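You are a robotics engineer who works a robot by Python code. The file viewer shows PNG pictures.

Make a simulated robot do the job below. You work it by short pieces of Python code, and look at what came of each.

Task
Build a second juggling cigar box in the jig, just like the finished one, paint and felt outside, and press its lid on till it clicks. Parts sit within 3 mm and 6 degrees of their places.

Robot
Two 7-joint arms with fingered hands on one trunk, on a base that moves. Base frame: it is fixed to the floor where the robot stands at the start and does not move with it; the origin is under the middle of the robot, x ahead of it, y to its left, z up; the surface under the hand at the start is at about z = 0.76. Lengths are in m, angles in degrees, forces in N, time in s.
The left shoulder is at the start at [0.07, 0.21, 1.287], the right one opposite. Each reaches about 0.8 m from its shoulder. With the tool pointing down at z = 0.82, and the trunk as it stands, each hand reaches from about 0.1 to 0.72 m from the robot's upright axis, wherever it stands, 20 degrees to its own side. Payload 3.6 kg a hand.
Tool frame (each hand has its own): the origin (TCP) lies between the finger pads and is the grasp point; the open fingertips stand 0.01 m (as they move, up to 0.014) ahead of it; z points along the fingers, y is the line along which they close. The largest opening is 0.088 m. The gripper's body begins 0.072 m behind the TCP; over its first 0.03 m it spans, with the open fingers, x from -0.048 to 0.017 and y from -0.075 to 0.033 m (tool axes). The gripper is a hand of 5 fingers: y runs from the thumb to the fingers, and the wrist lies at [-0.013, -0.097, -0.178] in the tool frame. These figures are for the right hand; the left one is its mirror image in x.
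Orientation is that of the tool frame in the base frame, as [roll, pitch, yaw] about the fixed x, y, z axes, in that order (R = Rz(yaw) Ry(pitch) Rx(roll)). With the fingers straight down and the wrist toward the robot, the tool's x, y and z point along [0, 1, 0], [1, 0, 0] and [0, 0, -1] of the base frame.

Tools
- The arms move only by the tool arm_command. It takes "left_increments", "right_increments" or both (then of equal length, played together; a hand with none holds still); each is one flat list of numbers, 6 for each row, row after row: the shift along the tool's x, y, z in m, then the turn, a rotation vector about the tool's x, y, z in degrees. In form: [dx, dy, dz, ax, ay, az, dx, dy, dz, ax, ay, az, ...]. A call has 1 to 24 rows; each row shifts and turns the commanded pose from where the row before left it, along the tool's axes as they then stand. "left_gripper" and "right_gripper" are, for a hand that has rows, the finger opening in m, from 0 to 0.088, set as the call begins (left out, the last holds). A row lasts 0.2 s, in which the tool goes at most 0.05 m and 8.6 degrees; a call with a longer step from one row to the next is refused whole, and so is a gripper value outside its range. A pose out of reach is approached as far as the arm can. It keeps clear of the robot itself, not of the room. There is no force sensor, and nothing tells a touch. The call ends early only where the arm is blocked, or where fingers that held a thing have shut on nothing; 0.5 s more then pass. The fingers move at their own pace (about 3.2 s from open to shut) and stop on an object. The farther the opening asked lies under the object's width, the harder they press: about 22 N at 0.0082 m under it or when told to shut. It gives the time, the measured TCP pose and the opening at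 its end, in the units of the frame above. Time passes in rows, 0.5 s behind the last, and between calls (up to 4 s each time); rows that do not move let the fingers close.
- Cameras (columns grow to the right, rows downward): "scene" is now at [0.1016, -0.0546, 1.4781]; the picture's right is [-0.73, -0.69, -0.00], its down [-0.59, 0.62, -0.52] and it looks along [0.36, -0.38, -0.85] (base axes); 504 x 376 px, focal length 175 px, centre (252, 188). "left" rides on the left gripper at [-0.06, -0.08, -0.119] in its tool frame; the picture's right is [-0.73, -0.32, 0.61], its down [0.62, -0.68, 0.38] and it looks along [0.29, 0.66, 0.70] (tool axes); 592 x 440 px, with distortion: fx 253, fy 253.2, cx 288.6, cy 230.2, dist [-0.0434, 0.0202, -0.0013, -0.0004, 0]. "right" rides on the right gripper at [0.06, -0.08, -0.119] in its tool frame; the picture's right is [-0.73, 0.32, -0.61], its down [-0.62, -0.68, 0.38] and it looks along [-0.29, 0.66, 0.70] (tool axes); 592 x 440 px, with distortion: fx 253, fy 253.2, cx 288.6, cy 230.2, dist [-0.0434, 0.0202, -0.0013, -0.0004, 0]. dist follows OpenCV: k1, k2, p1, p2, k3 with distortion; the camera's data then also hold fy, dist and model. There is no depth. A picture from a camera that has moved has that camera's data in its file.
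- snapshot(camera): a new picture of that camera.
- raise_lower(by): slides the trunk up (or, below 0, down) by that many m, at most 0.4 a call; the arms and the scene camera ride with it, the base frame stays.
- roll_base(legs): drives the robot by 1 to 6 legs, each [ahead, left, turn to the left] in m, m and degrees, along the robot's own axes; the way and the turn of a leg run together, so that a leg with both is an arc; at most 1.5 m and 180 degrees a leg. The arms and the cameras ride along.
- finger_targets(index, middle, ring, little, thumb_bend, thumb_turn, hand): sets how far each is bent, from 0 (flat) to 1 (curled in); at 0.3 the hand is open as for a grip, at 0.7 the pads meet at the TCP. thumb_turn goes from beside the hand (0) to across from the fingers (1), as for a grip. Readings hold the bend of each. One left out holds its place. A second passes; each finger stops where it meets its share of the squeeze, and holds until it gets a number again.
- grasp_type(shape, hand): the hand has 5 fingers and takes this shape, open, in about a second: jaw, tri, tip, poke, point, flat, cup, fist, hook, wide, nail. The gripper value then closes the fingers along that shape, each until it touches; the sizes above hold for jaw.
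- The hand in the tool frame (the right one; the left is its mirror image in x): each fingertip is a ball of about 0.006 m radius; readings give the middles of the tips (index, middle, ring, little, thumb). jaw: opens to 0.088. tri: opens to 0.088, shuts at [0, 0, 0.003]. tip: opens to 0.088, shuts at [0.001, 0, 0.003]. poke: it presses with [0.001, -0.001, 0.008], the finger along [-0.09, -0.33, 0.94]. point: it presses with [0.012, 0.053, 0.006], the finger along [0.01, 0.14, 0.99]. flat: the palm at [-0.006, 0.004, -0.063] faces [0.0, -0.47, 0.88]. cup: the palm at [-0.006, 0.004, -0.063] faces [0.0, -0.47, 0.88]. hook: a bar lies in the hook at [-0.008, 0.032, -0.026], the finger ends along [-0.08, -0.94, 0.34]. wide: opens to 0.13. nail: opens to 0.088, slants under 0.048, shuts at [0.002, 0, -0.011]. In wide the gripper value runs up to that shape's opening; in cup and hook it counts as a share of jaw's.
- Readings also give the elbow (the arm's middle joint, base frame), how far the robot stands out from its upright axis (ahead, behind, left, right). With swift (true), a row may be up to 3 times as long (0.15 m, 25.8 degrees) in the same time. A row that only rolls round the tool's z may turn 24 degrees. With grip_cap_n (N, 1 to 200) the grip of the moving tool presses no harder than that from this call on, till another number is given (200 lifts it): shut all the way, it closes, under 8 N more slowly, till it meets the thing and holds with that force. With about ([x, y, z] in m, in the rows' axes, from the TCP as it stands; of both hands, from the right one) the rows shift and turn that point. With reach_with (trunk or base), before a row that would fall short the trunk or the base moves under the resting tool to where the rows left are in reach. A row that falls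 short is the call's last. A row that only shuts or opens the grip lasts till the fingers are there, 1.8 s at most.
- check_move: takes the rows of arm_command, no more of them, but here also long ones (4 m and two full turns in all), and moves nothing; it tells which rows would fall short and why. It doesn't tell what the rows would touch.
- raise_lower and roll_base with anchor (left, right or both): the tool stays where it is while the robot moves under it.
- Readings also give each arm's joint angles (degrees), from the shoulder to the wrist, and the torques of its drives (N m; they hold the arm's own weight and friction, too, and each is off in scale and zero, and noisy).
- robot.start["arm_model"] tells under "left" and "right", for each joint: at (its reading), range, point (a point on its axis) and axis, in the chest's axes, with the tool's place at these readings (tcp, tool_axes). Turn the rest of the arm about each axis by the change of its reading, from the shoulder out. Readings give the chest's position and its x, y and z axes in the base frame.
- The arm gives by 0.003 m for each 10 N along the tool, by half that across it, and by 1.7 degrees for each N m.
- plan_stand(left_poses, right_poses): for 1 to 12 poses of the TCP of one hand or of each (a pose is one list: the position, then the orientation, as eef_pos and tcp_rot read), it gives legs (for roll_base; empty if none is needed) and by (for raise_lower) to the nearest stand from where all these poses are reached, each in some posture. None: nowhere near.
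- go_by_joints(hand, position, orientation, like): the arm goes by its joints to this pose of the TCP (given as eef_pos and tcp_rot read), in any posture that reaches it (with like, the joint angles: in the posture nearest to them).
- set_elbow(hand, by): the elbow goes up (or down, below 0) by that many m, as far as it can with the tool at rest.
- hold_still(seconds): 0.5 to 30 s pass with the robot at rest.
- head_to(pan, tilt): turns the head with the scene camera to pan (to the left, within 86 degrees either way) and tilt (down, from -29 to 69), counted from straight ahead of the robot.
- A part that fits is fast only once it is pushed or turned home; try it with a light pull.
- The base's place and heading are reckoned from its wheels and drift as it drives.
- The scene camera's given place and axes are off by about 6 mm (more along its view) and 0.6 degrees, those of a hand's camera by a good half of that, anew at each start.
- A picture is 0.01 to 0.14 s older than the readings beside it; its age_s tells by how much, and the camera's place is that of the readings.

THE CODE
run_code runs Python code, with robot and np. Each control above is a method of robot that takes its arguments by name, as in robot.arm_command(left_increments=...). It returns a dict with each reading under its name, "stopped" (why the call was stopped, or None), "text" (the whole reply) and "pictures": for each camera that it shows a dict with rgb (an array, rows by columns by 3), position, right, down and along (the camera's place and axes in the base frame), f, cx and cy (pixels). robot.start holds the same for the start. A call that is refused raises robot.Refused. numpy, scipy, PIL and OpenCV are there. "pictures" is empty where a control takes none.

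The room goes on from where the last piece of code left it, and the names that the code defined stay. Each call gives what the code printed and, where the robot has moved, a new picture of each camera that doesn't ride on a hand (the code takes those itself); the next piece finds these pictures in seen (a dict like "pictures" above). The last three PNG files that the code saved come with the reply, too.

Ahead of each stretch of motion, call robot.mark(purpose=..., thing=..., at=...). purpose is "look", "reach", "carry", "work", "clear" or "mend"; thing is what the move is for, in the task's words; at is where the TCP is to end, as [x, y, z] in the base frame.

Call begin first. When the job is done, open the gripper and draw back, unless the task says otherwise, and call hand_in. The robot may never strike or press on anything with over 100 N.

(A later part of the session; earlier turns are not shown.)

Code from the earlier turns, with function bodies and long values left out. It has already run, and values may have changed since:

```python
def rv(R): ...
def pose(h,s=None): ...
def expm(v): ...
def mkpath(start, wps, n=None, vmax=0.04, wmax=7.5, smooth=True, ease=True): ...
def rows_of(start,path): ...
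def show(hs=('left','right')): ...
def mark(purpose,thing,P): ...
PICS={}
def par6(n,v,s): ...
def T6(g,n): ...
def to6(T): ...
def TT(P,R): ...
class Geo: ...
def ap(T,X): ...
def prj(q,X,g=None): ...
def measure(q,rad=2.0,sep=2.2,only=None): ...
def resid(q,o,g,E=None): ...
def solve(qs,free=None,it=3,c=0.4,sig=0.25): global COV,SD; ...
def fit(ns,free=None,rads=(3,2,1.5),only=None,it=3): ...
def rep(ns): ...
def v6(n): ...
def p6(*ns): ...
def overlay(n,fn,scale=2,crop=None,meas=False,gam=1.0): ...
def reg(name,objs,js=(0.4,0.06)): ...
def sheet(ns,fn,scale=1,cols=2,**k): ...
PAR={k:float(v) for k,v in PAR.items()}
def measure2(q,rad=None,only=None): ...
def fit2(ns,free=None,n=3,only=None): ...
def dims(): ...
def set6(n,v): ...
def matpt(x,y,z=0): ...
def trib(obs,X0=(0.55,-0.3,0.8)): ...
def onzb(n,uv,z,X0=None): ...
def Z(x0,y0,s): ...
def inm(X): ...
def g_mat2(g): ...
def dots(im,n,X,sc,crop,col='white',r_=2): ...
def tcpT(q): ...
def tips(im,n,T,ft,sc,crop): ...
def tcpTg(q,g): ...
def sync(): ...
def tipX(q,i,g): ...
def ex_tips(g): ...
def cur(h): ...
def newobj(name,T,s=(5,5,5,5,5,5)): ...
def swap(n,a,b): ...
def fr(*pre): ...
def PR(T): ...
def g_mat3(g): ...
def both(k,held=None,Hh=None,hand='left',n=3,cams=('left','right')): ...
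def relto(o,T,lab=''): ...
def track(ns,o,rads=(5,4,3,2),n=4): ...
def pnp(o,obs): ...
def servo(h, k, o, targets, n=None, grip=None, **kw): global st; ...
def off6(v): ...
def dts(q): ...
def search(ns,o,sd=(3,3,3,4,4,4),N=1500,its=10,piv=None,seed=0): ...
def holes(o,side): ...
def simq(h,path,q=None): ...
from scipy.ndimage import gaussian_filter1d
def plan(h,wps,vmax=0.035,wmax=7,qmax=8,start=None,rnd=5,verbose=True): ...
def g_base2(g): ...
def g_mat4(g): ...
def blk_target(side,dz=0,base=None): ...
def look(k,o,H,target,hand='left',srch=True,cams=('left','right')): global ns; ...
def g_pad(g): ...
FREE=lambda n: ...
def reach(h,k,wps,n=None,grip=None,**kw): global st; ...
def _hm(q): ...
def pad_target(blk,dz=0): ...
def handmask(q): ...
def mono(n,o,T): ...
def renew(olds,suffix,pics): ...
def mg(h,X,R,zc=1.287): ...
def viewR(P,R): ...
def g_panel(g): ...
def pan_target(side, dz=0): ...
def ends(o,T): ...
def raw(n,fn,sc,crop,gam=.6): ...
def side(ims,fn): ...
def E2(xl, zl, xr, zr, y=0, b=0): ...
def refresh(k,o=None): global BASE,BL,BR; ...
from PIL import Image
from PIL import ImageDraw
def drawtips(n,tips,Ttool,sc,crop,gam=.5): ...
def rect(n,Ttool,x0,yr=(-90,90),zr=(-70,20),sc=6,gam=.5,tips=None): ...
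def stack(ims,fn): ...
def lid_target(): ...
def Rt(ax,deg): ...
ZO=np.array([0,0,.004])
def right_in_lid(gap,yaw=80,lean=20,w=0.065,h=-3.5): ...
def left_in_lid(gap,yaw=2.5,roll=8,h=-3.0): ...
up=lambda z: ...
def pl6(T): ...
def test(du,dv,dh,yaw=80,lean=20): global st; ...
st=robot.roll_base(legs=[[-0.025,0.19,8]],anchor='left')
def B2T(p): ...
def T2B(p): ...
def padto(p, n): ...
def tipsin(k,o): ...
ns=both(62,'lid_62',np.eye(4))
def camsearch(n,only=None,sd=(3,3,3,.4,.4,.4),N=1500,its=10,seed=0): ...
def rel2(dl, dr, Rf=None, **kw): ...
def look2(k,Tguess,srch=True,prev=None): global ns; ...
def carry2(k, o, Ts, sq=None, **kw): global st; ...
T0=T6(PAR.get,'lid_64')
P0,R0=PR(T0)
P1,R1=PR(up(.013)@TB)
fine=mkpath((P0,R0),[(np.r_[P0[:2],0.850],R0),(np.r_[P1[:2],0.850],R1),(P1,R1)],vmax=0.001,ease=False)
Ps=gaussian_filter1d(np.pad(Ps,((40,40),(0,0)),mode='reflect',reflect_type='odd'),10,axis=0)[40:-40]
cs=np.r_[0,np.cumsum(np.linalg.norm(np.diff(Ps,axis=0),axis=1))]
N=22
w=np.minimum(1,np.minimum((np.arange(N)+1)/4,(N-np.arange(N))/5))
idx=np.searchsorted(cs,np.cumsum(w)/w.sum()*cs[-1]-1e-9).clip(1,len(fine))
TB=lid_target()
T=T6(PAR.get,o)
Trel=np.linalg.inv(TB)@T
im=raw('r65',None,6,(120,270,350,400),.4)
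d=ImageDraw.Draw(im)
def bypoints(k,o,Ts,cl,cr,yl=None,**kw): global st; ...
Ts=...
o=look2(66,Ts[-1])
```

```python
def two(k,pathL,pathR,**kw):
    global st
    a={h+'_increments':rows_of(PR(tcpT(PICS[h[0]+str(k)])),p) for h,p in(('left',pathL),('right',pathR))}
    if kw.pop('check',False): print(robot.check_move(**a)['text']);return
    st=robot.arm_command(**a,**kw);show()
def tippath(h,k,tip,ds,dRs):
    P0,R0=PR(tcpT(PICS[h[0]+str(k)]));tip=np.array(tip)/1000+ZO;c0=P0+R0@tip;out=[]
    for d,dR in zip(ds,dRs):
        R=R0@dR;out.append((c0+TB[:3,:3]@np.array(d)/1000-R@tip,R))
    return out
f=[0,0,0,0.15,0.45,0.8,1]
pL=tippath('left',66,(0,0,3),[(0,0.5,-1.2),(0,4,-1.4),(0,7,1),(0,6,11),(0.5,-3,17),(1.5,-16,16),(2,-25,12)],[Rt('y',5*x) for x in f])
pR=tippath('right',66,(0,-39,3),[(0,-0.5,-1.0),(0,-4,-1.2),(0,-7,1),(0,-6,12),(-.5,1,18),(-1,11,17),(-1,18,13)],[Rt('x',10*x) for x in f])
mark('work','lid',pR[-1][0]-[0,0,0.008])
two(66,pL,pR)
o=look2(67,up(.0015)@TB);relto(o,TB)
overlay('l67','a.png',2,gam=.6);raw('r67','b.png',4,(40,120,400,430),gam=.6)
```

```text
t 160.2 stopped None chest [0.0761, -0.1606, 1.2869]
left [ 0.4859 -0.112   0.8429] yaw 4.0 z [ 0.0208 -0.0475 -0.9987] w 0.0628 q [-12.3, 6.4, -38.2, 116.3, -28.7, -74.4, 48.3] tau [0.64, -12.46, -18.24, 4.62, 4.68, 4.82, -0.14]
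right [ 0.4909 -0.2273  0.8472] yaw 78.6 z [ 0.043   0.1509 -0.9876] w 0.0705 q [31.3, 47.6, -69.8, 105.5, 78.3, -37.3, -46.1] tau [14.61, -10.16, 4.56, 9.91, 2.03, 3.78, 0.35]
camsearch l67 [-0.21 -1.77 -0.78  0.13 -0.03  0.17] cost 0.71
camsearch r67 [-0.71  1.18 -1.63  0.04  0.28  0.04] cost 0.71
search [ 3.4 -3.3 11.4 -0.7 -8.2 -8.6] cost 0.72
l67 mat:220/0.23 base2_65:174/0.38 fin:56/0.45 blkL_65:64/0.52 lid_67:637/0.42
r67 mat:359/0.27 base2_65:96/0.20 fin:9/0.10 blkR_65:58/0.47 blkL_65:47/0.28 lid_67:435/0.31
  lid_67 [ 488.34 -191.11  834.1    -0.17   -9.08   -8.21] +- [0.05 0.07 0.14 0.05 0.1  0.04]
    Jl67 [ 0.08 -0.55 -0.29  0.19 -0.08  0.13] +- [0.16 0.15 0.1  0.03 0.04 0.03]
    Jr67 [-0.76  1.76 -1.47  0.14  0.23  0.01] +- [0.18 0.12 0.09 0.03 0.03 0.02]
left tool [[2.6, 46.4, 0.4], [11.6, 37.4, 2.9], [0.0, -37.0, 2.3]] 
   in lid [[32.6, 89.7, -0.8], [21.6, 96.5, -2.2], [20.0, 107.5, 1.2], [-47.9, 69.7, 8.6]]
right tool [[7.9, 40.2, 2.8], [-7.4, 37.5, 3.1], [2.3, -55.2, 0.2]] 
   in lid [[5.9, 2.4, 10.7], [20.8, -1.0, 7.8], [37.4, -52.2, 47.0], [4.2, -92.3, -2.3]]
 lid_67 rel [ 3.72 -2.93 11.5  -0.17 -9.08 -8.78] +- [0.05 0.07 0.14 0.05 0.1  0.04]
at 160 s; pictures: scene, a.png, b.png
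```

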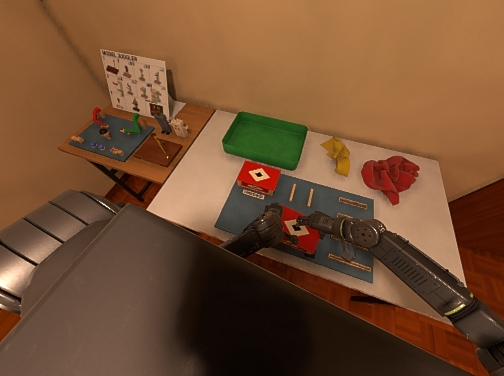

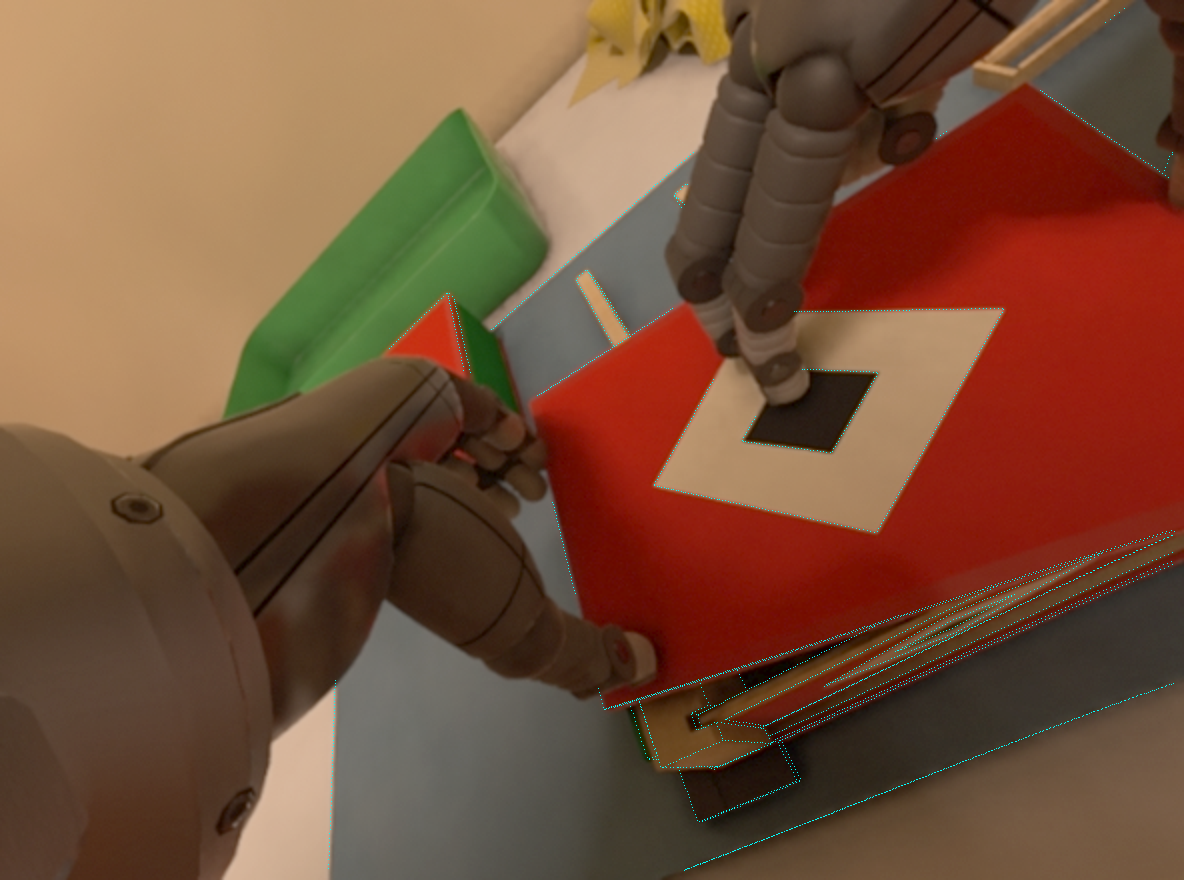

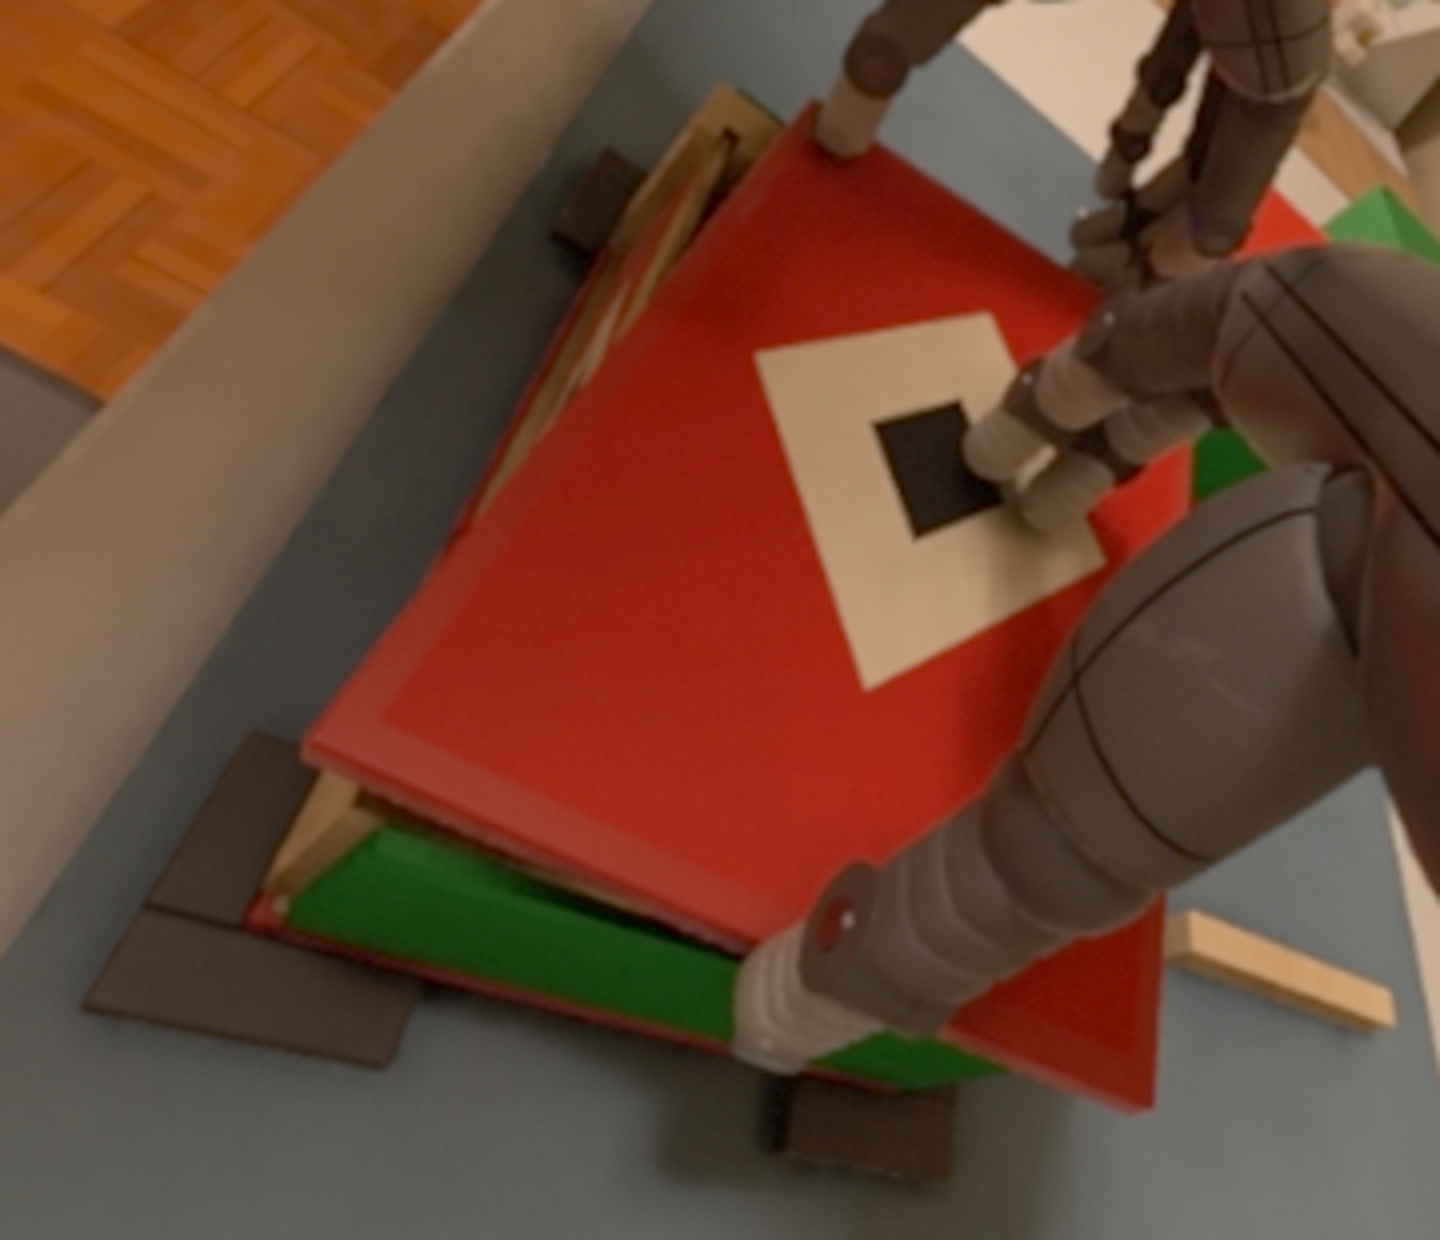

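```python
mark('mend','lid',pose('right')[0]+[0.003,-0.018,0])
f=np.array([.12,.32,.54,.74,.9,1])
rel2([np.array([-3,25,1.5])*x for x in f],[np.array([3,-18,1])*x for x in f],TB[:3,:3])
o=look2(68,TB@off6([0,0,12,0,-9,0]));relto(o,TB)
overlay('l68','a.png',2,gam=.6);overlay('r68','b.png',4,(40,120,400,430),gam=.6)
```

```text
t 161.6 stopped stopped in row 2 (right hand): the held thing left the tool; the commanded pose is now the measured one chest [0.076, -0.1601, 1.2868]
left [ 0.4823 -0.1124  0.8423] yaw 1.5 z [ 0.0154 -0.0554 -0.9983] w 0.0598 q [-12.5, 7.6, -38.5, 117.0, -26.8, -73.5, 47.0] tau [2.42, -2.4, -0.61, 4.15, -0.34, 0.43, 0.08]
right [ 0.493  -0.2247  0.8502] yaw 78.7 z [ 0.0468  0.1624 -0.9856] w 0.0657 q [31.5, 47.2, -69.6, 105.5, 78.8, -37.2, -46.3] tau [10.16, 4.37, 3.31, 2.8, 0.24, 0.47, -0.02]
camsearch l68 [-0.59  0.16  0.44  0.19 -0.03  0.2 ] cost 0.68
camsearch r68 [-1.65  2.2   0.17 -0.08  0.27  0.08] cost 0.72
search [  5.5  -0.7  -8.2 -10.   -6.6  -0.6] cost 1.71
l68 mat:216/0.19 base2_65:173/0.17 fin:47/0.44 blkR_65:7/0.20 blkL_65:80/0.24 lid_68:104/1.06
r68 mat:340/0.63 base2_65:129/0.31 fin:8/0.02 blkR_65:42/0.15 blkL_65:85/0.15 lid_68:130/1.05
  lid_68 [ 491.22 -188.26  828.38   -9.13  -19.12   -1.7 ] +- [0.12 0.11 0.2  0.17 0.33 0.14]
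    Jl68 [-1.27  0.49  0.53  0.16  0.14  0.2 ] +- [0.15 0.18 0.13 0.04 0.04 0.03]
    Jr68 [-1.13  2.11 -0.35 -0.07  0.12  0.03] +- [0.13 0.11 0.08 0.03 0.03 0.02]
left tool [[-4.8, 35.8, 2.5], [8.5, 36.2, 4.1], [0.0, -37.0, 2.3]] 
   in lid [[28.4, 70.4, 10.1], [27.8, 83.8, 10.1], [29.9, 97.4, 15.8], [-40.9, 69.5, 32.9]]
right tool [[7.7, 37.8, 4.0], [-7.4, 38.1, 4.4], [0.5, -41.7, 2.6]] 
   in lid [[8.9, -1.0, 17.6], [22.9, -2.8, 12.3], [38.9, -62.9, 43.1], [-2.9, -77.0, -3.9]]
 lid_68 rel [  6.64  -0.1    5.78  -9.13 -19.12  -2.26] +- [0.12 0.11 0.2  0.17 0.33 0.14]
at 162 s; pictures: scene, a.png, b.png
```

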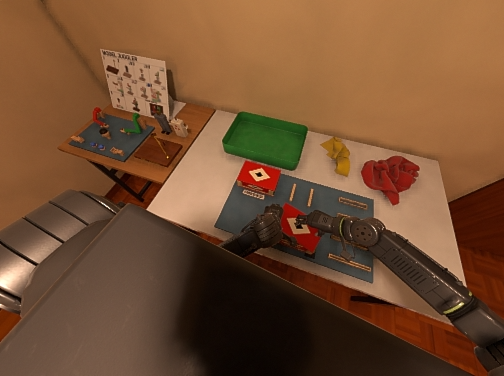

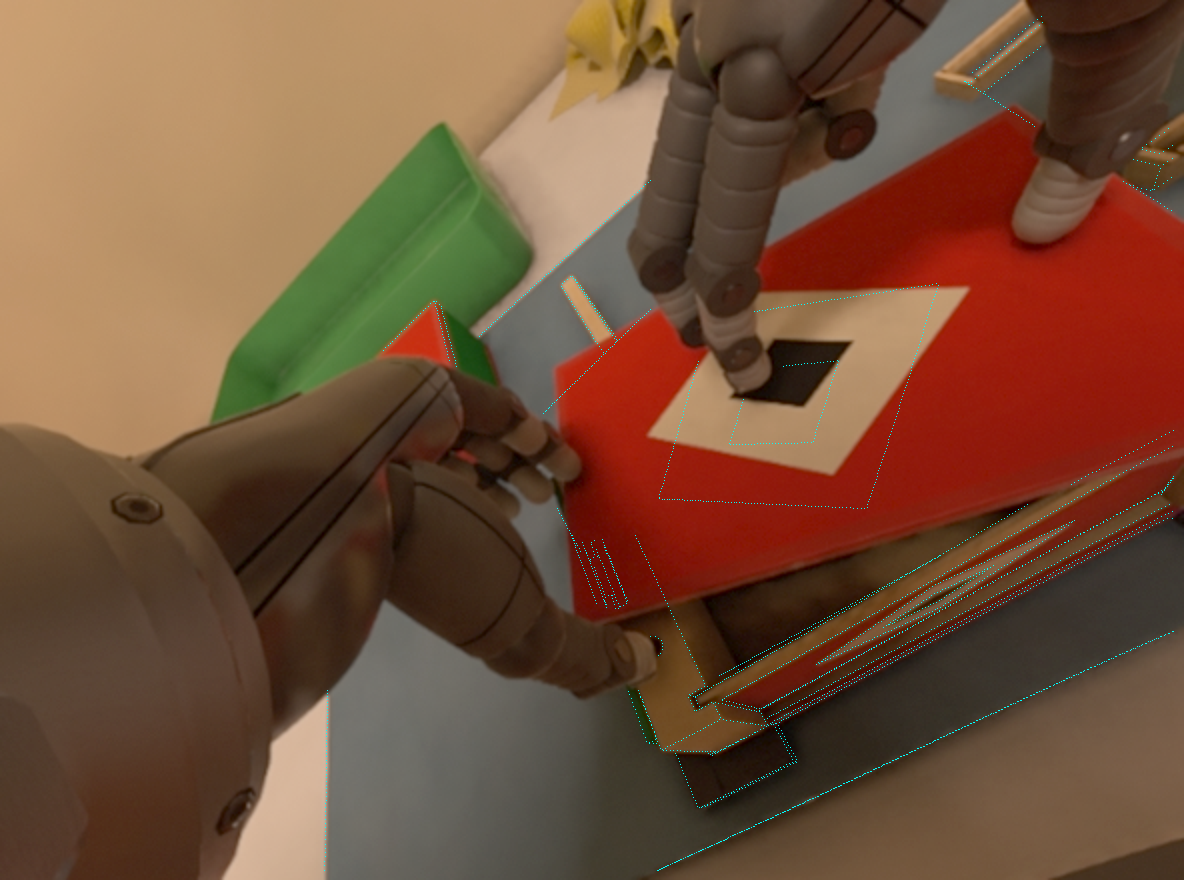

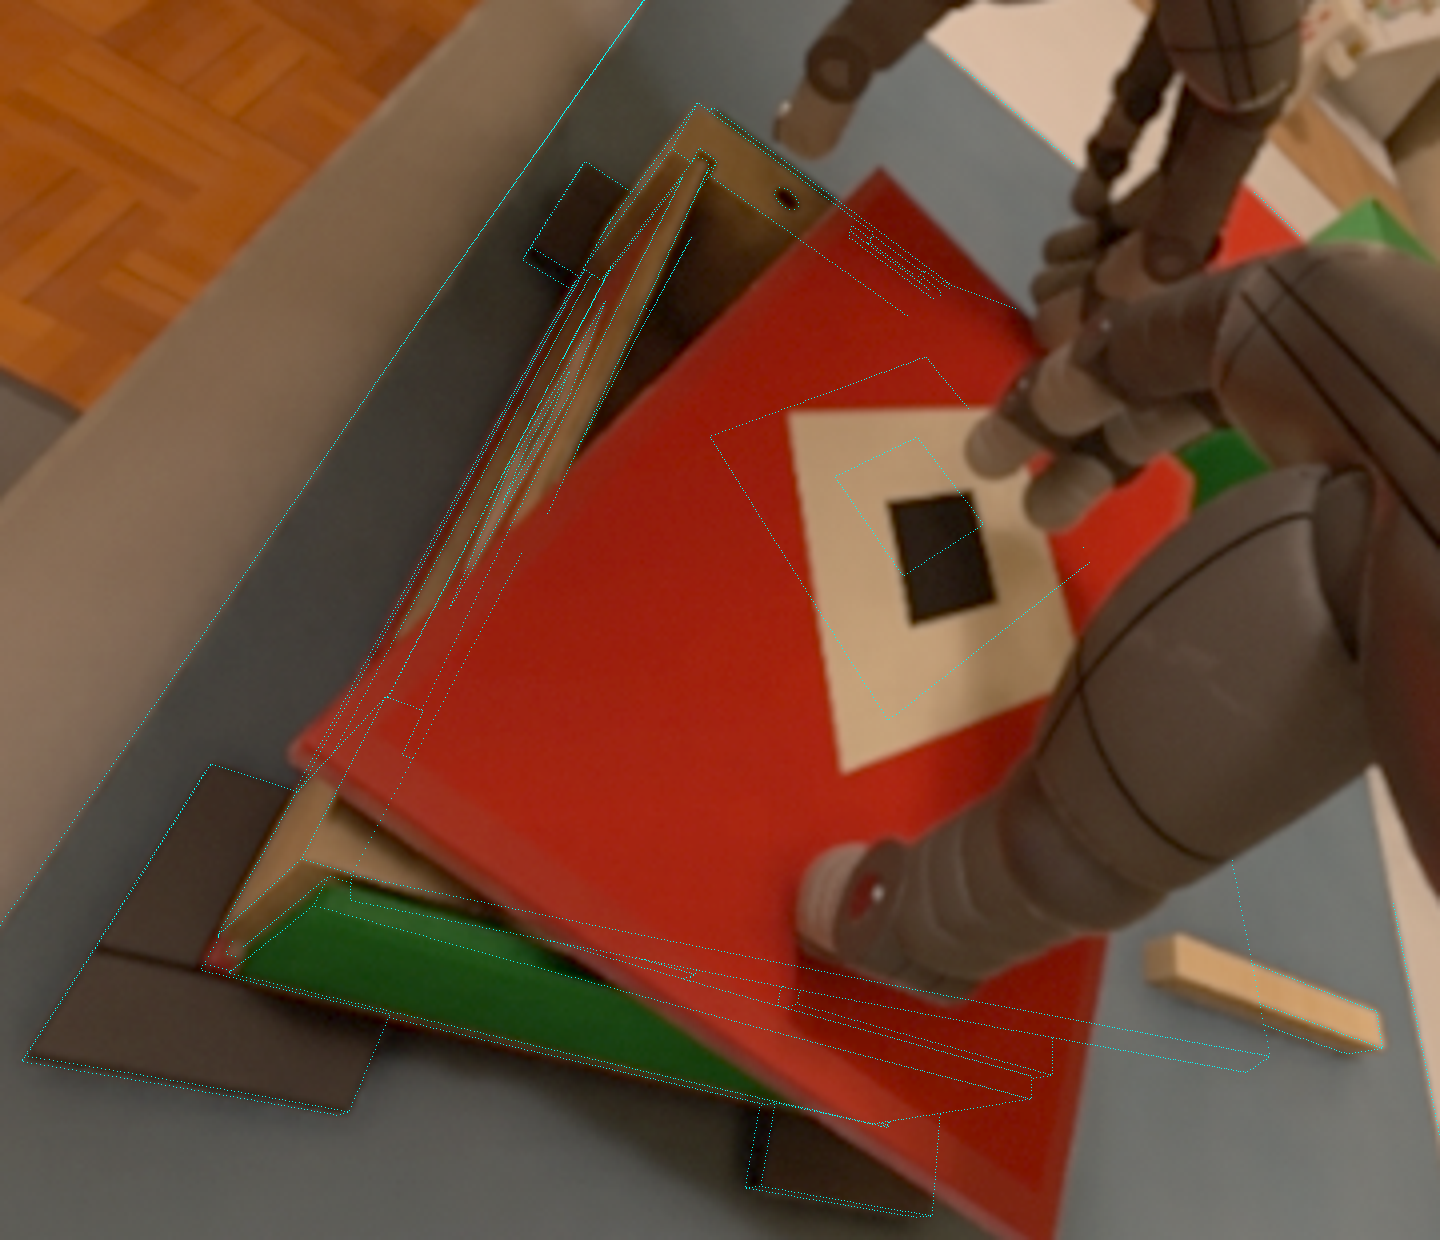

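```python
o='lid_68';par6(o,to6(TB@off6([20,-3,3,0,0,-18])),(10,10,10,10,10,10))
L=lambda x,y:np.array([x,y])/2;R_=lambda x,y:np.array([x/4+40,y/4+120])
pnp(o,[('l68',[(0,-49.8,0)],L(968,288)),('l68',[(-38.1,0,0)],L(835,474)),('l68',[(0,49.8,0)],L(648,437)),('l68',[(57.2,-87.4,0)],L(1015,105)),('l68',[(57.2,87.4,0)],L(556,371)),('l68',[(-57.2,87.4,0)],L(577,617)),
 ('r68',[(-38.1,0,0)],R_(787,410)),('r68',[(0,-49.8,0)],R_(843,774)),('r68',[(-57.2,87.4,0)],R_(882,168))])
track(ns,o,rads=(3,2));relto(o,TB);tipsin(68,o)
def pegs(o):
    Trel=np.linalg.inv(TB)@T6(PAR.get,o)
    for sx in(-1,1):
        for sy in(-1,1):
            print(sx,sy,np.round(ap(Trel,np.array([[31*sx,73.5*sy,-6],[31*sx,73.5*sy,-12.5],[57.2*sx,87.4*sy,-6]])/1000)*1000+[0,0,6],1).tolist())
pegs(o)
refresh(68,o)
overlay('l68','a.png',2,gam=.6);overlay('r68','b.png',2,gam=.6)
Image.fromarray(seen['scene']['rgb']).crop((220,170,380,290)).resize((1280,960),Image.BICUBIC).save('c.png')
```

```text
pnp [ 0.5 -0.2 -1.6 -0.6  0.7 -0.7 -0.3 -0.3  0.9 -0.8 -1.4  2.5  0.2  1.4 -0.8  0.2 -0.5  0. ]
l68 mat:211/0.13 base2_65:173/0.20 fin:47/0.52 blkR_65:7/0.21 blkL_65:93/0.27 lid_68:627/0.36
r68 mat:370/0.59 base2_65:122/0.27 fin:8/0.03 blkR_65:63/0.19 blkL_65:85/0.12 lid_68:489/0.53
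 lid_68 rel [ 14.82  -8.01   6.53  -0.2    0.18 -16.02] +- [0.05 0.05 0.1  0.05 0.07 0.05]
left tool [[-4.8, 35.8, 2.5], [8.5, 36.2, 4.1], [0.0, -37.0, 2.3]] 
   in lid [[-2.5, 81.2, 7.2], [-5.9, 93.9, 4.9], [-8.8, 108.0, 8.9], [-73.5, 64.7, 5.7]]
right tool [[7.7, 37.8, 4.0], [-7.4, 38.1, 4.4], [0.5, -41.7, 2.6]] 
   in lid [[-8.0, 7.8, 18.8], [7.1, 9.2, 18.7], [23.1, -42.7, 61.9], [4.8, -70.0, 6.5]]
-1 -1 [[-35.3, -70.1, 6.9], [-35.3, -70.1, 0.4], [-64.3, -76.2, 7.0]]
-1 1 [[5.3, 71.2, 6.4], [5.3, 71.2, -0.1], [-16.1, 91.8, 6.4]]
1 -1 [[24.3, -87.2, 6.7], [24.3, -87.2, 0.2], [45.7, -107.8, 6.7]]
1 1 [[64.9, 54.1, 6.2], [64.8, 54.0, -0.3], [93.9, 60.2, 6.0]]
 blkR_68 rel [ 1.19  0.17 -0.18  0.    0.   -0.04] +- [0.08 0.26 0.29 0.   0.   0.26]
 blkL_68 rel [-0.63  0.31 -0.17  0.    0.   -0.27] +- [0.06 0.18 0.17 0.   0.   0.17]
base2_68 [ 484.74 -187.66  767.69    0.      0.      0.53] +- [0.07 0.3  0.1  0.   0.   0.07]
at 162 s; pictures: a.png, b.png, c.png
```

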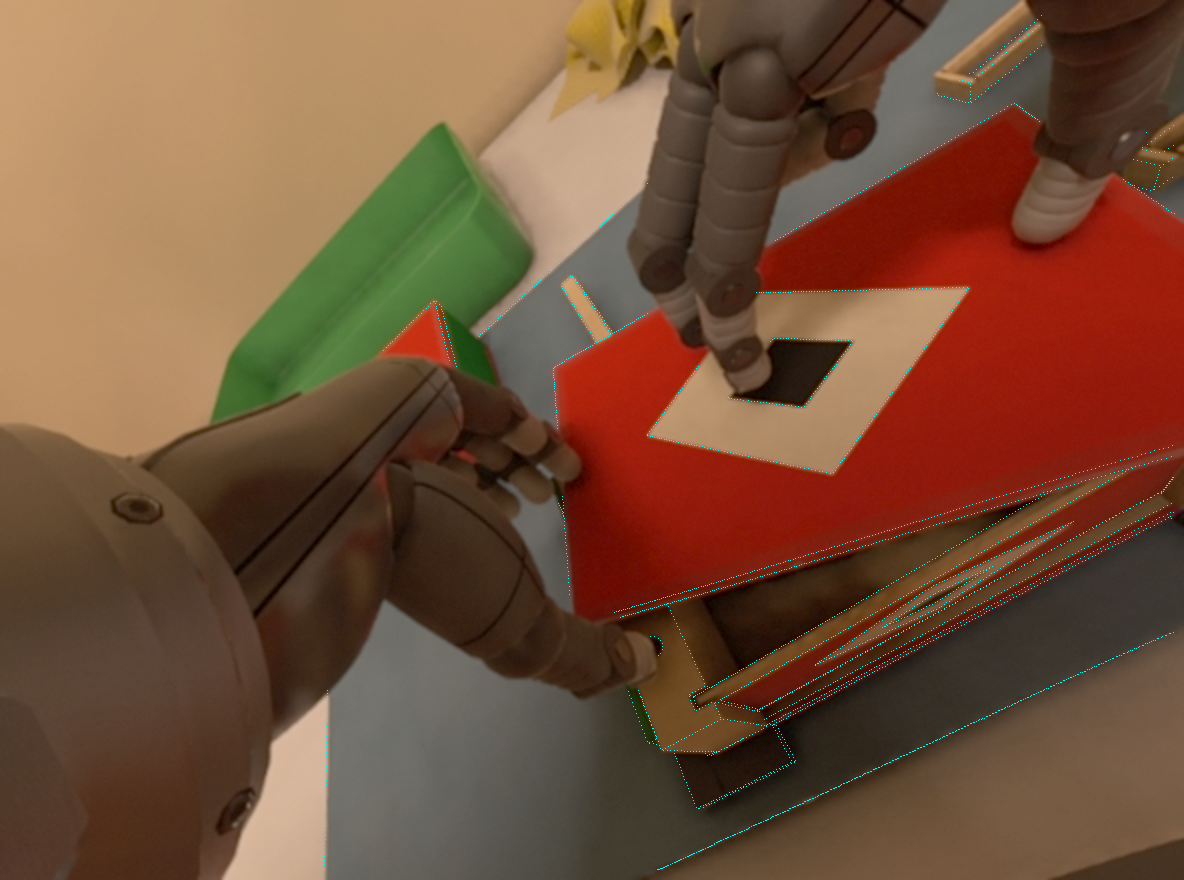

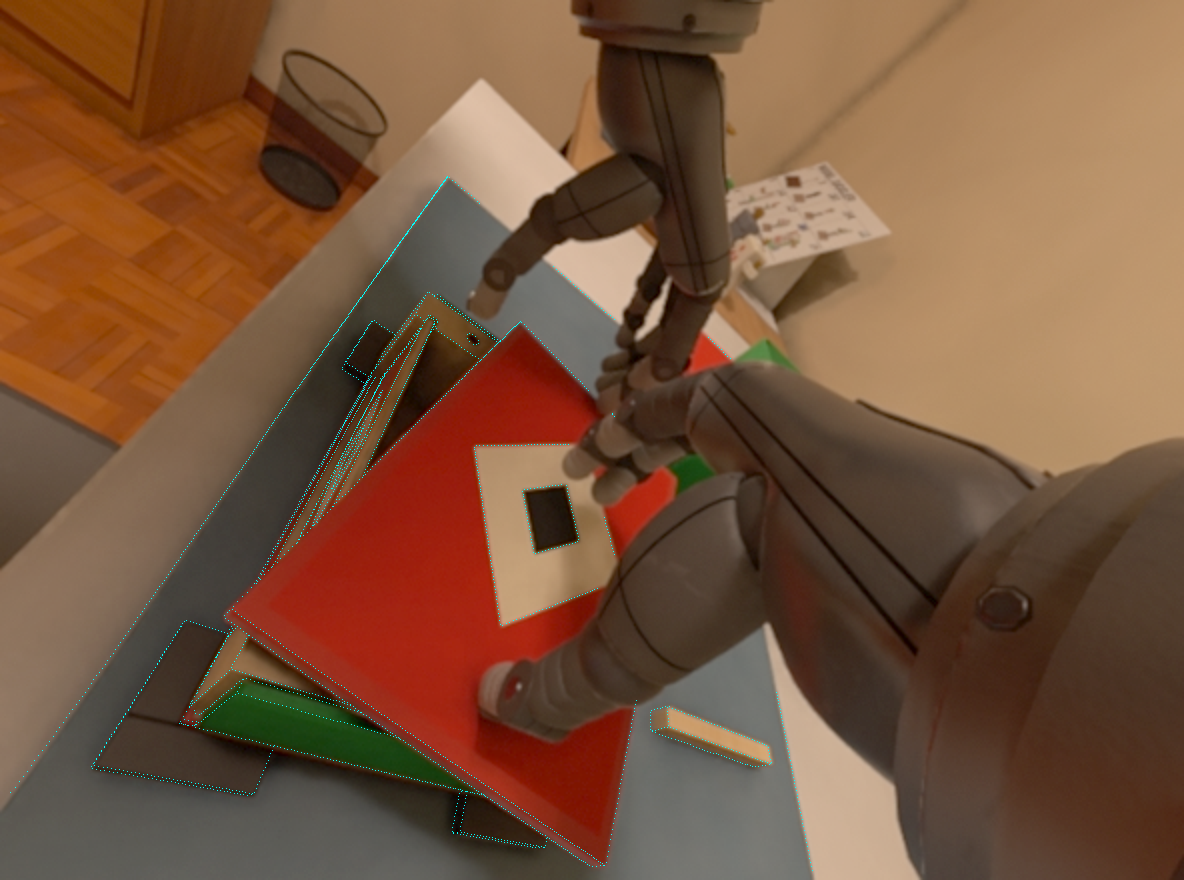

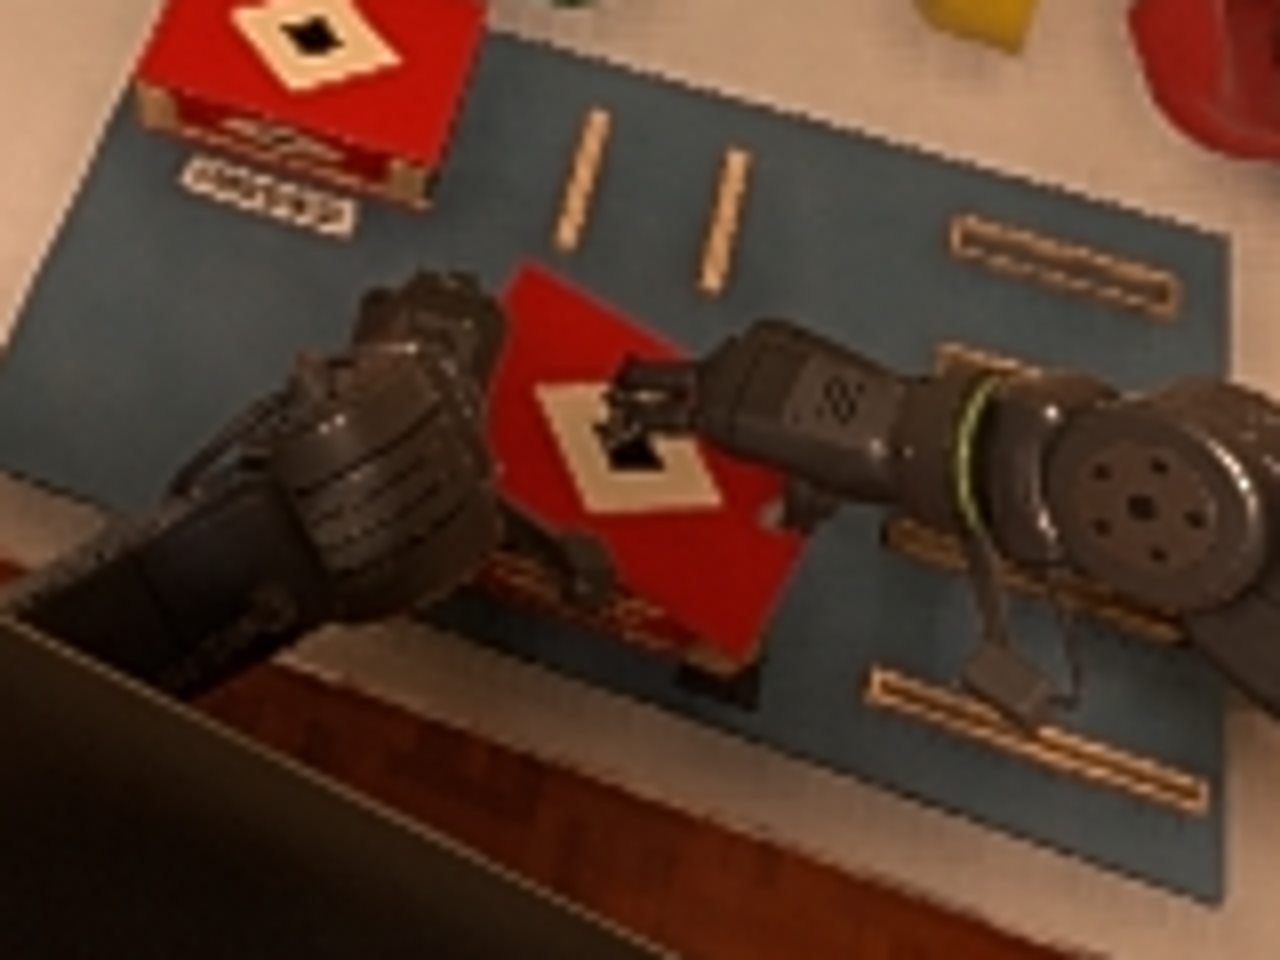

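```python
TB=lid_target();TL=T6(PAR.get,o);TL=off6([*v6(o)[:3],0,0,v6(o)[5]])
def lidpath(h,k,tip,pts,Rend,fs):
    P0,R0=PR(tcpT(PICS[h[0]+str(k)]));tip=np.array(tip)/1000+ZO;d=rv(R0.T@Rend);out=[]
    print(h,'from',np.round(ap(np.linalg.inv(TL),(P0+R0@tip)[None])[0]*1000,1),'turn',np.round(np.degrees(d),1))
    for p,f in zip(pts,fs):
        R=R0@expm(d*f);out.append((ap(TL,np.array([p])/1000)[0]-R@tip,R))
    return out
fs=[0.03,0.25,0.55,0.82,0.97,1,1,1,1,1,1]
pL=lidpath('left',68,(-2.4,-0.6,2.8),[(-37,75,11.5),(-29,83,14),(-18,92,14),(-7,99,12.5),(-1,101.5,8),(0,101.5,1),(0,100,-4),(0,97.5,-4.8),(0,95,-4.8),(0,92.8,-4.8),(0,91.2,-4.8)],PR(TL@left_in_lid(0,3.2,10))[1],fs)
pR=lidpath('right',68,(0,-40,2.7),[(4.8,-71,11.5),(4,-79,14),(2.5,-89,14),(1,-97.5,12.5),(0,-101,8),(0,-101,1),(0,-99.5,-4),(-1,-97,-4.8),(-1,-94.5,-4.8),(-1,-92,-4.8),(-1,-90.2,-4.8)],PR(TL@right_in_lid(0,84,18))[1],fs)
two(68,pL+[PR(TB@np.linalg.inv(TL)@TT(*pL[-1]))],pR+[PR(TB@np.linalg.inv(TL)@TT(*pR[-1]))],check=True)
print(np.round(simq('left',[pose('left')]+pL)));print(np.round(simq('right',[pose('right')]+pR)))
```

```text
left from [-38.   72.9   5.9] turn [ 2.5 -7.  13.5]
right from [  5.3 -68.2   6.8] turn [-8.  -1.6  9.8]
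every row is in reach
left fingertips at the last pose, as now bent (base frame): [[0.451, -0.276, 0.822], [0.455, -0.263, 0.819], [0.46, -0.25, 0.82], [0.464, -0.237, 0.829], [0.383, -0.25, 0.822]]
right fingertips at the last pose, as now bent (base frame): [[0.379, -0.363, 0.845], [0.392, -0.37, 0.845], [0.379, -0.427, 0.88], [0.386, -0.434, 0.884], [0.352, -0.435, 0.822]]
[[-12.   8. -38. 117. -27. -74.  47.]
 [-12.   7. -39. 117. -27. -74.  47.]
 [-12.   8. -38. 118. -26. -74.  46.]
 [-10.  10. -37. 118. -20. -73.  43.]
 [ -8.  13. -35. 118. -12. -70.  40.]
 [ -6.  16. -33. 116.  -4. -67.  37.]
 [ -4.  17. -33. 115.  -0. -65.  35.]
 [ -4.  17. -33. 113.   0. -63.  35.]
 [ -5.  17. -33. 112.  -0. -62.  35.]
 [ -4.  16. -33. 112.  -0. -62.  35.]
 [ -4.  16. -34. 112.  -1. -63.  35.]
 [ -4.  16. -34. 112.  -1. -63.  35.]
 [ -4.  15. -34. 112.  -1. -63.  35.]]
[[ 32.  47. -70. 106.  79. -37. -46.]
 [ 32.  47. -70. 105.  80. -37. -47.]
 [ 31.  48. -69. 106.  81. -37. -48.]
 [ 30.  51. -68. 107.  83. -34. -49.]
 [ 27.  53. -67. 108.  86. -31. -52.]
 [ 25.  55. -65. 108.  91. -27. -55.]
 [ 23.  56. -64. 107.  94. -25. -58.]
 [ 22.  55. -64. 106.  95. -25. -60.]
 [ 22.  54. -64. 105.  95. -25. -61.]
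 [ 22.  54. -65. 105.  95. -24. -61.]
 [ 22.  54. -65. 105.  94. -24. -60.]
 [ 23.  53. -65. 105.  93. -24. -59.]
 [ 23.  53. -65. 105.  93. -24. -58.]]
at 162 s; pictures: scene
```

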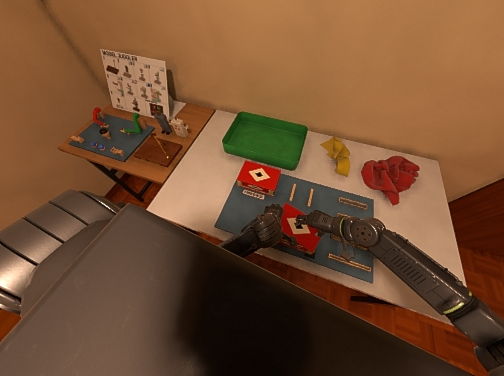

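```python
mark('mend','lid',pR[-1][0])
two(68,pL,pR)
o=look2(69,TL);relto(o,TB)
overlay('l69','a.png',2,gam=.6);overlay('r69','b.png',2,gam=.6)
```

```text
t 164.5 stopped None chest [0.0761, -0.16, 1.2869]
left [ 0.5232 -0.1039  0.8303] yaw -11.7 z [-0.0366 -0.168  -0.9851] w 0.06 q [-5.1, 15.6, -33.5, 112.3, -1.5, -62.6, 35.2] tau [4.35, -1.79, 0.6, 4.04, 0.22, 0.89, 0.14]
right [ 0.4858 -0.2478  0.8435] yaw 68.4 z [ 0.1091  0.2802 -0.9537] w 0.0685 q [22.8, 53.0, -65.6, 106.2, 88.7, -24.2, -54.2] tau [10.24, 4.67, 3.31, 3.86, 0.26, 0.6, 0.13]
camsearch l69 [-0.2   0.71 -0.14  0.32 -0.08  0.05] cost 0.32
camsearch r69 [-0.83  3.1  -1.44  0.12  0.12 -0.05] cost 0.58
search [-0.5  0.2 -0.1 -0.  -0.2  0.2] cost 0.59
l69 mat:365/0.19 base2_68:165/0.60 blkL_68:115/0.25 lid_69:638/0.38
r69 mat:355/0.47 base2_68:130/0.16 fin:31/0.52 blkR_68:79/0.16 blkL_68:88/0.16 lid_69:377/0.36
  lid_69 [ 499.42 -196.48  829.05   -0.03    0.1   -15.2 ] +- [0.04 0.04 0.06 0.04 0.07 0.05]
    Jl69 [-0.63  0.29 -0.22  0.16  0.04  0.05] +- [0.08 0.1  0.05 0.02 0.02 0.02]
    Jr69 [-0.52  3.11 -1.54  0.07  0.04 -0.  ] +- [0.12 0.11 0.08 0.03 0.03 0.02]
left tool [[-3.7, 35.5, 2.8], [8.5, 36.2, 4.1], [1.1, -37.5, 2.8]] 
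   in lid [[36.4, 92.9, -4.6], [36.4, 104.7, -8.0], [36.9, 119.4, -5.8], [-36.7, 93.3, -5.6]]
right tool [[7.7, 37.8, 4.0], [-7.4, 38.1, 4.4], [0.5, -41.5, 3.4]] 
   in lid [[-1.3, -16.2, 17.8], [13.7, -17.5, 17.6], [20.4, -76.8, 53.0], [-2.5, -92.3, -5.8]]
 lid_69 rel [ 14.64  -8.09   6.45  -0.03   0.1  -15.91] +- [0.04 0.04 0.06 0.04 0.07 0.05]
at 164 s; pictures: scene, a.png, b.png
```

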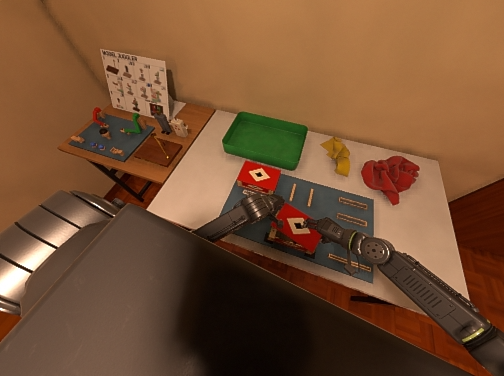

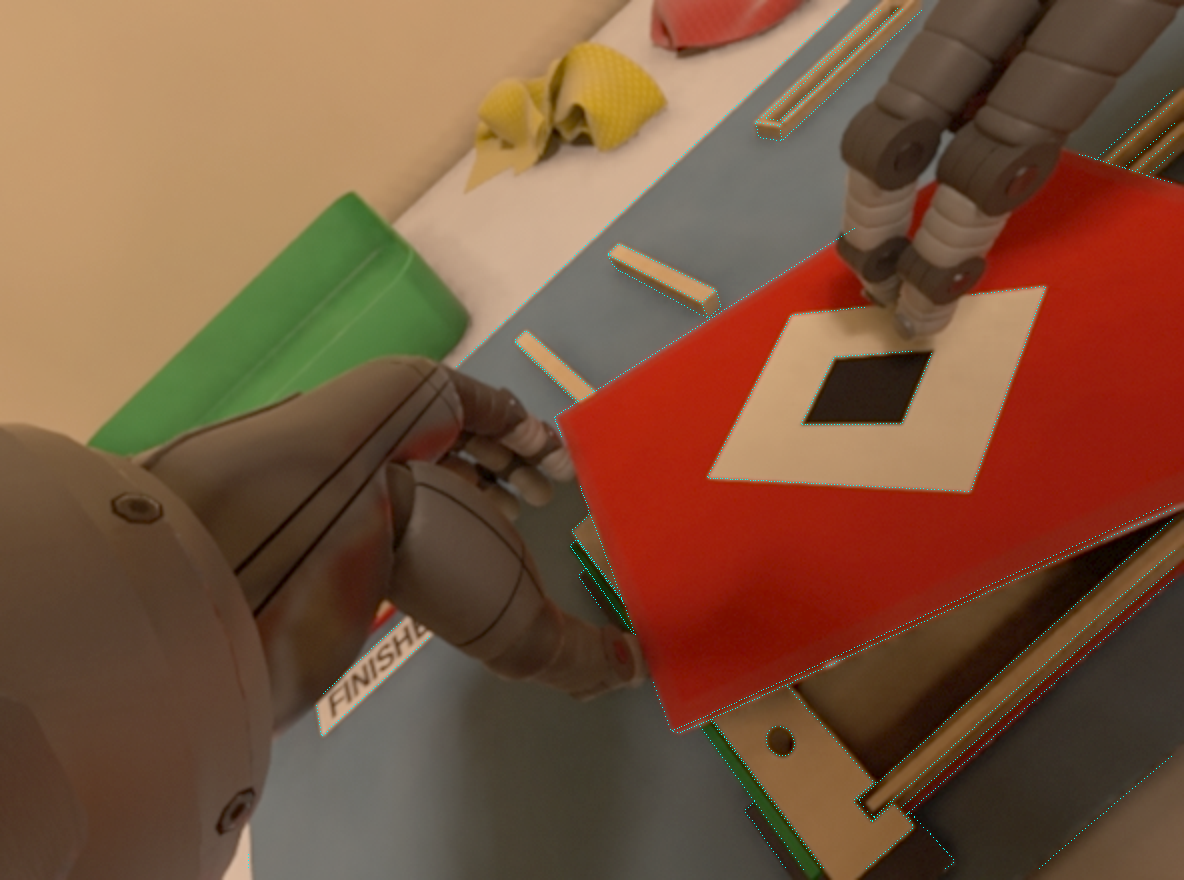

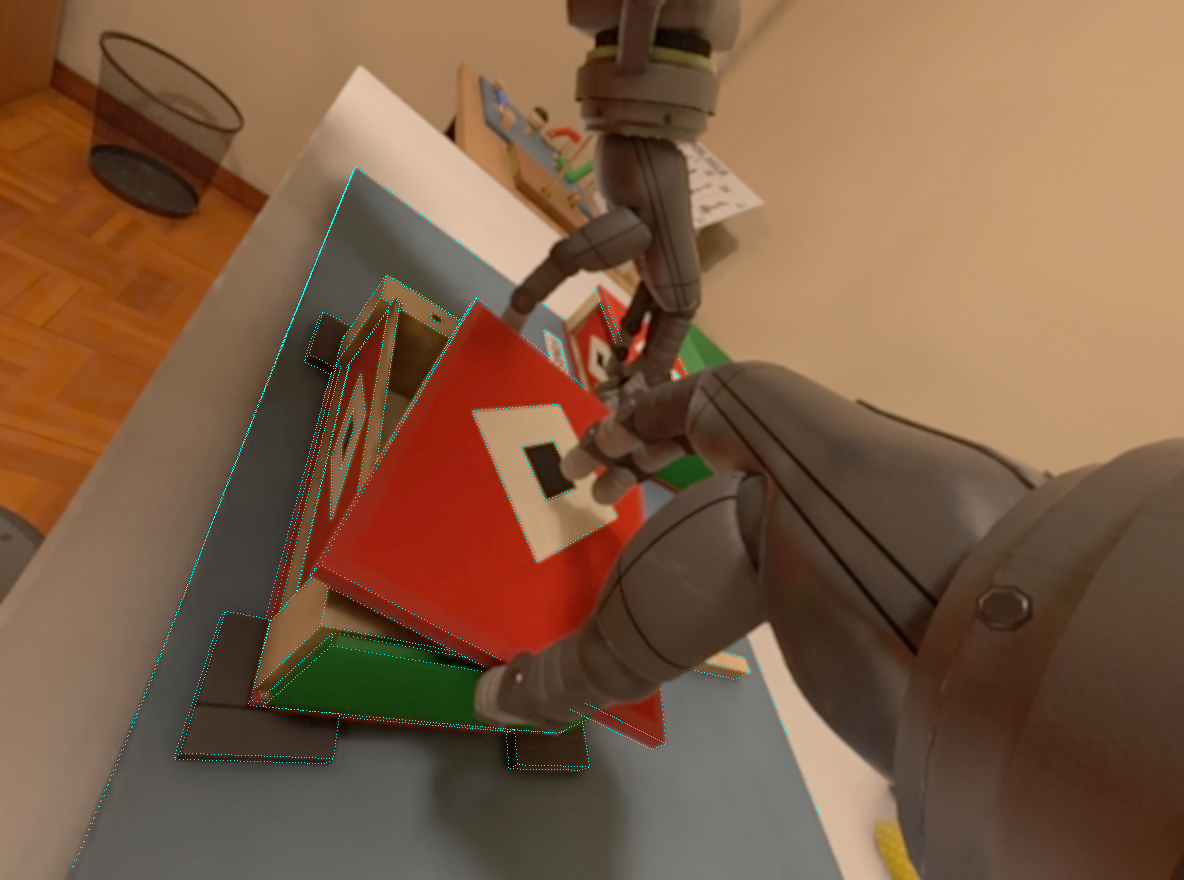

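```python
v0=to6(np.linalg.inv(TB)@T6(PAR.get,o))
fs=[0,0.04,0.2,0.42,0.64,0.84,0.96,1];zs=[7.5,10,11,11,11,10.5,9.7,9]
Ts=[TB@off6([v0[0]*(1-f),v0[1]*(1-f),z,0,0,v0[5]*(1-f)]) for f,z in zip(fs,zs)]
mark('carry','lid',PR(TB@np.linalg.inv(T6(PAR.get,o))@tcpT(PICS['r69']))[0])
carry2(69,o,Ts,sq=[.7]*8)
o=look2(70,Ts[-1]);relto(o,TB);refresh(70,o);TB=lid_target();relto(o,TB);print(to6(TB))
overlay('l70','a.png',2,gam=.6);overlay('r70','b.png',2,gam=.6)
```

```text
t 166.7 stopped None chest [0.076, -0.1602, 1.2867]
left [ 0.4841 -0.0938  0.8321] yaw 4.1 z [ 0.0106 -0.1716 -0.9851] w 0.0617 q [-14.4, 12.9, -34.8, 118.5, -19.4, -67.6, 51.8] tau [2.77, -3.56, -2.43, 4.15, 0.41, 1.51, 0.17]
right [ 0.487  -0.2426  0.8456] yaw 84.6 z [ 0.0341  0.3022 -0.9526] w 0.0653 q [26.4, 48.5, -63.5, 99.3, 102.6, -40.5, -75.3] tau [10.67, 2.1, 3.31, 4.67, 0.94, 0.55, 0.1]
camsearch l70 [-1.1  -0.61 -0.65  0.03  0.14  0.15] cost 0.55
camsearch r70 [-0.99  2.46 -1.49  0.01  0.24  0.06] cost 0.56
search [ 0.5  0.5 -0.7 -0.3 -0.3  0.3] cost 0.55
l70 mat:368/0.28 base2_68:175/0.20 fin:133/0.16 blkL_68:38/0.24 lid_70:647/0.36
r70 mat:397/0.27 base2_68:119/0.25 blkR_68:102/0.28 blkL_68:42/0.28 lid_70:376/0.29
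  lid_70 [ 485.13 -188.06  830.98   -0.23   -0.08    0.84] +- [0.04 0.06 0.1  0.04 0.08 0.05]
    Jl70 [-0.56 -0.27 -0.26  0.04  0.12  0.16] +- [0.12 0.15 0.09 0.03 0.02 0.02]
    Jr70 [-0.85  2.68 -1.41  0.07  0.15  0.06] +- [0.16 0.11 0.1  0.03 0.03 0.02]
left tool [[-5.1, 36.2, 4.3], [8.5, 36.2, 4.1], [0.1, -36.3, 2.7]] 
   in lid [[37.1, 91.1, -5.6], [36.4, 104.5, -7.6], [37.0, 119.3, -5.3], [-35.5, 92.4, -4.6]]
right tool [[7.7, 37.8, 4.0], [-7.4, 38.1, 4.4], [0.3, -39.3, 1.8]] 
   in lid [[-1.2, -17.5, 17.7], [13.9, -18.8, 17.5], [20.3, -78.2, 52.7], [-2.0, -91.8, -4.0]]
 lid_70 rel [ 0.45  0.51  8.38 -0.23 -0.08  0.13] +- [0.04 0.06 0.1  0.04 0.08 0.05]
 blkR_70 rel [ 1.03  0.16 -0.12  0.    0.    0.05] +- [0.08 0.16 0.24 0.   0.   0.09]
 blkL_70 rel [-0.9   0.14  0.01  0.    0.   -0.51] +- [0.07 0.26 0.28 0.   0.   0.25]
base2_70 [ 484.77 -187.31  767.7     0.      0.      0.59] +- [0.06 0.57 0.1  0.   0.   0.07]
 lid_70 rel [ 0.43  0.3   8.42 -0.24 -0.1   0.11] +- [0.06 0.08 0.1  0.05 0.08 0.05]
[ 484.7893 -188.2699  822.6       0.        0.        0.7079]
at 167 s; pictures: scene, a.png, b.png
```

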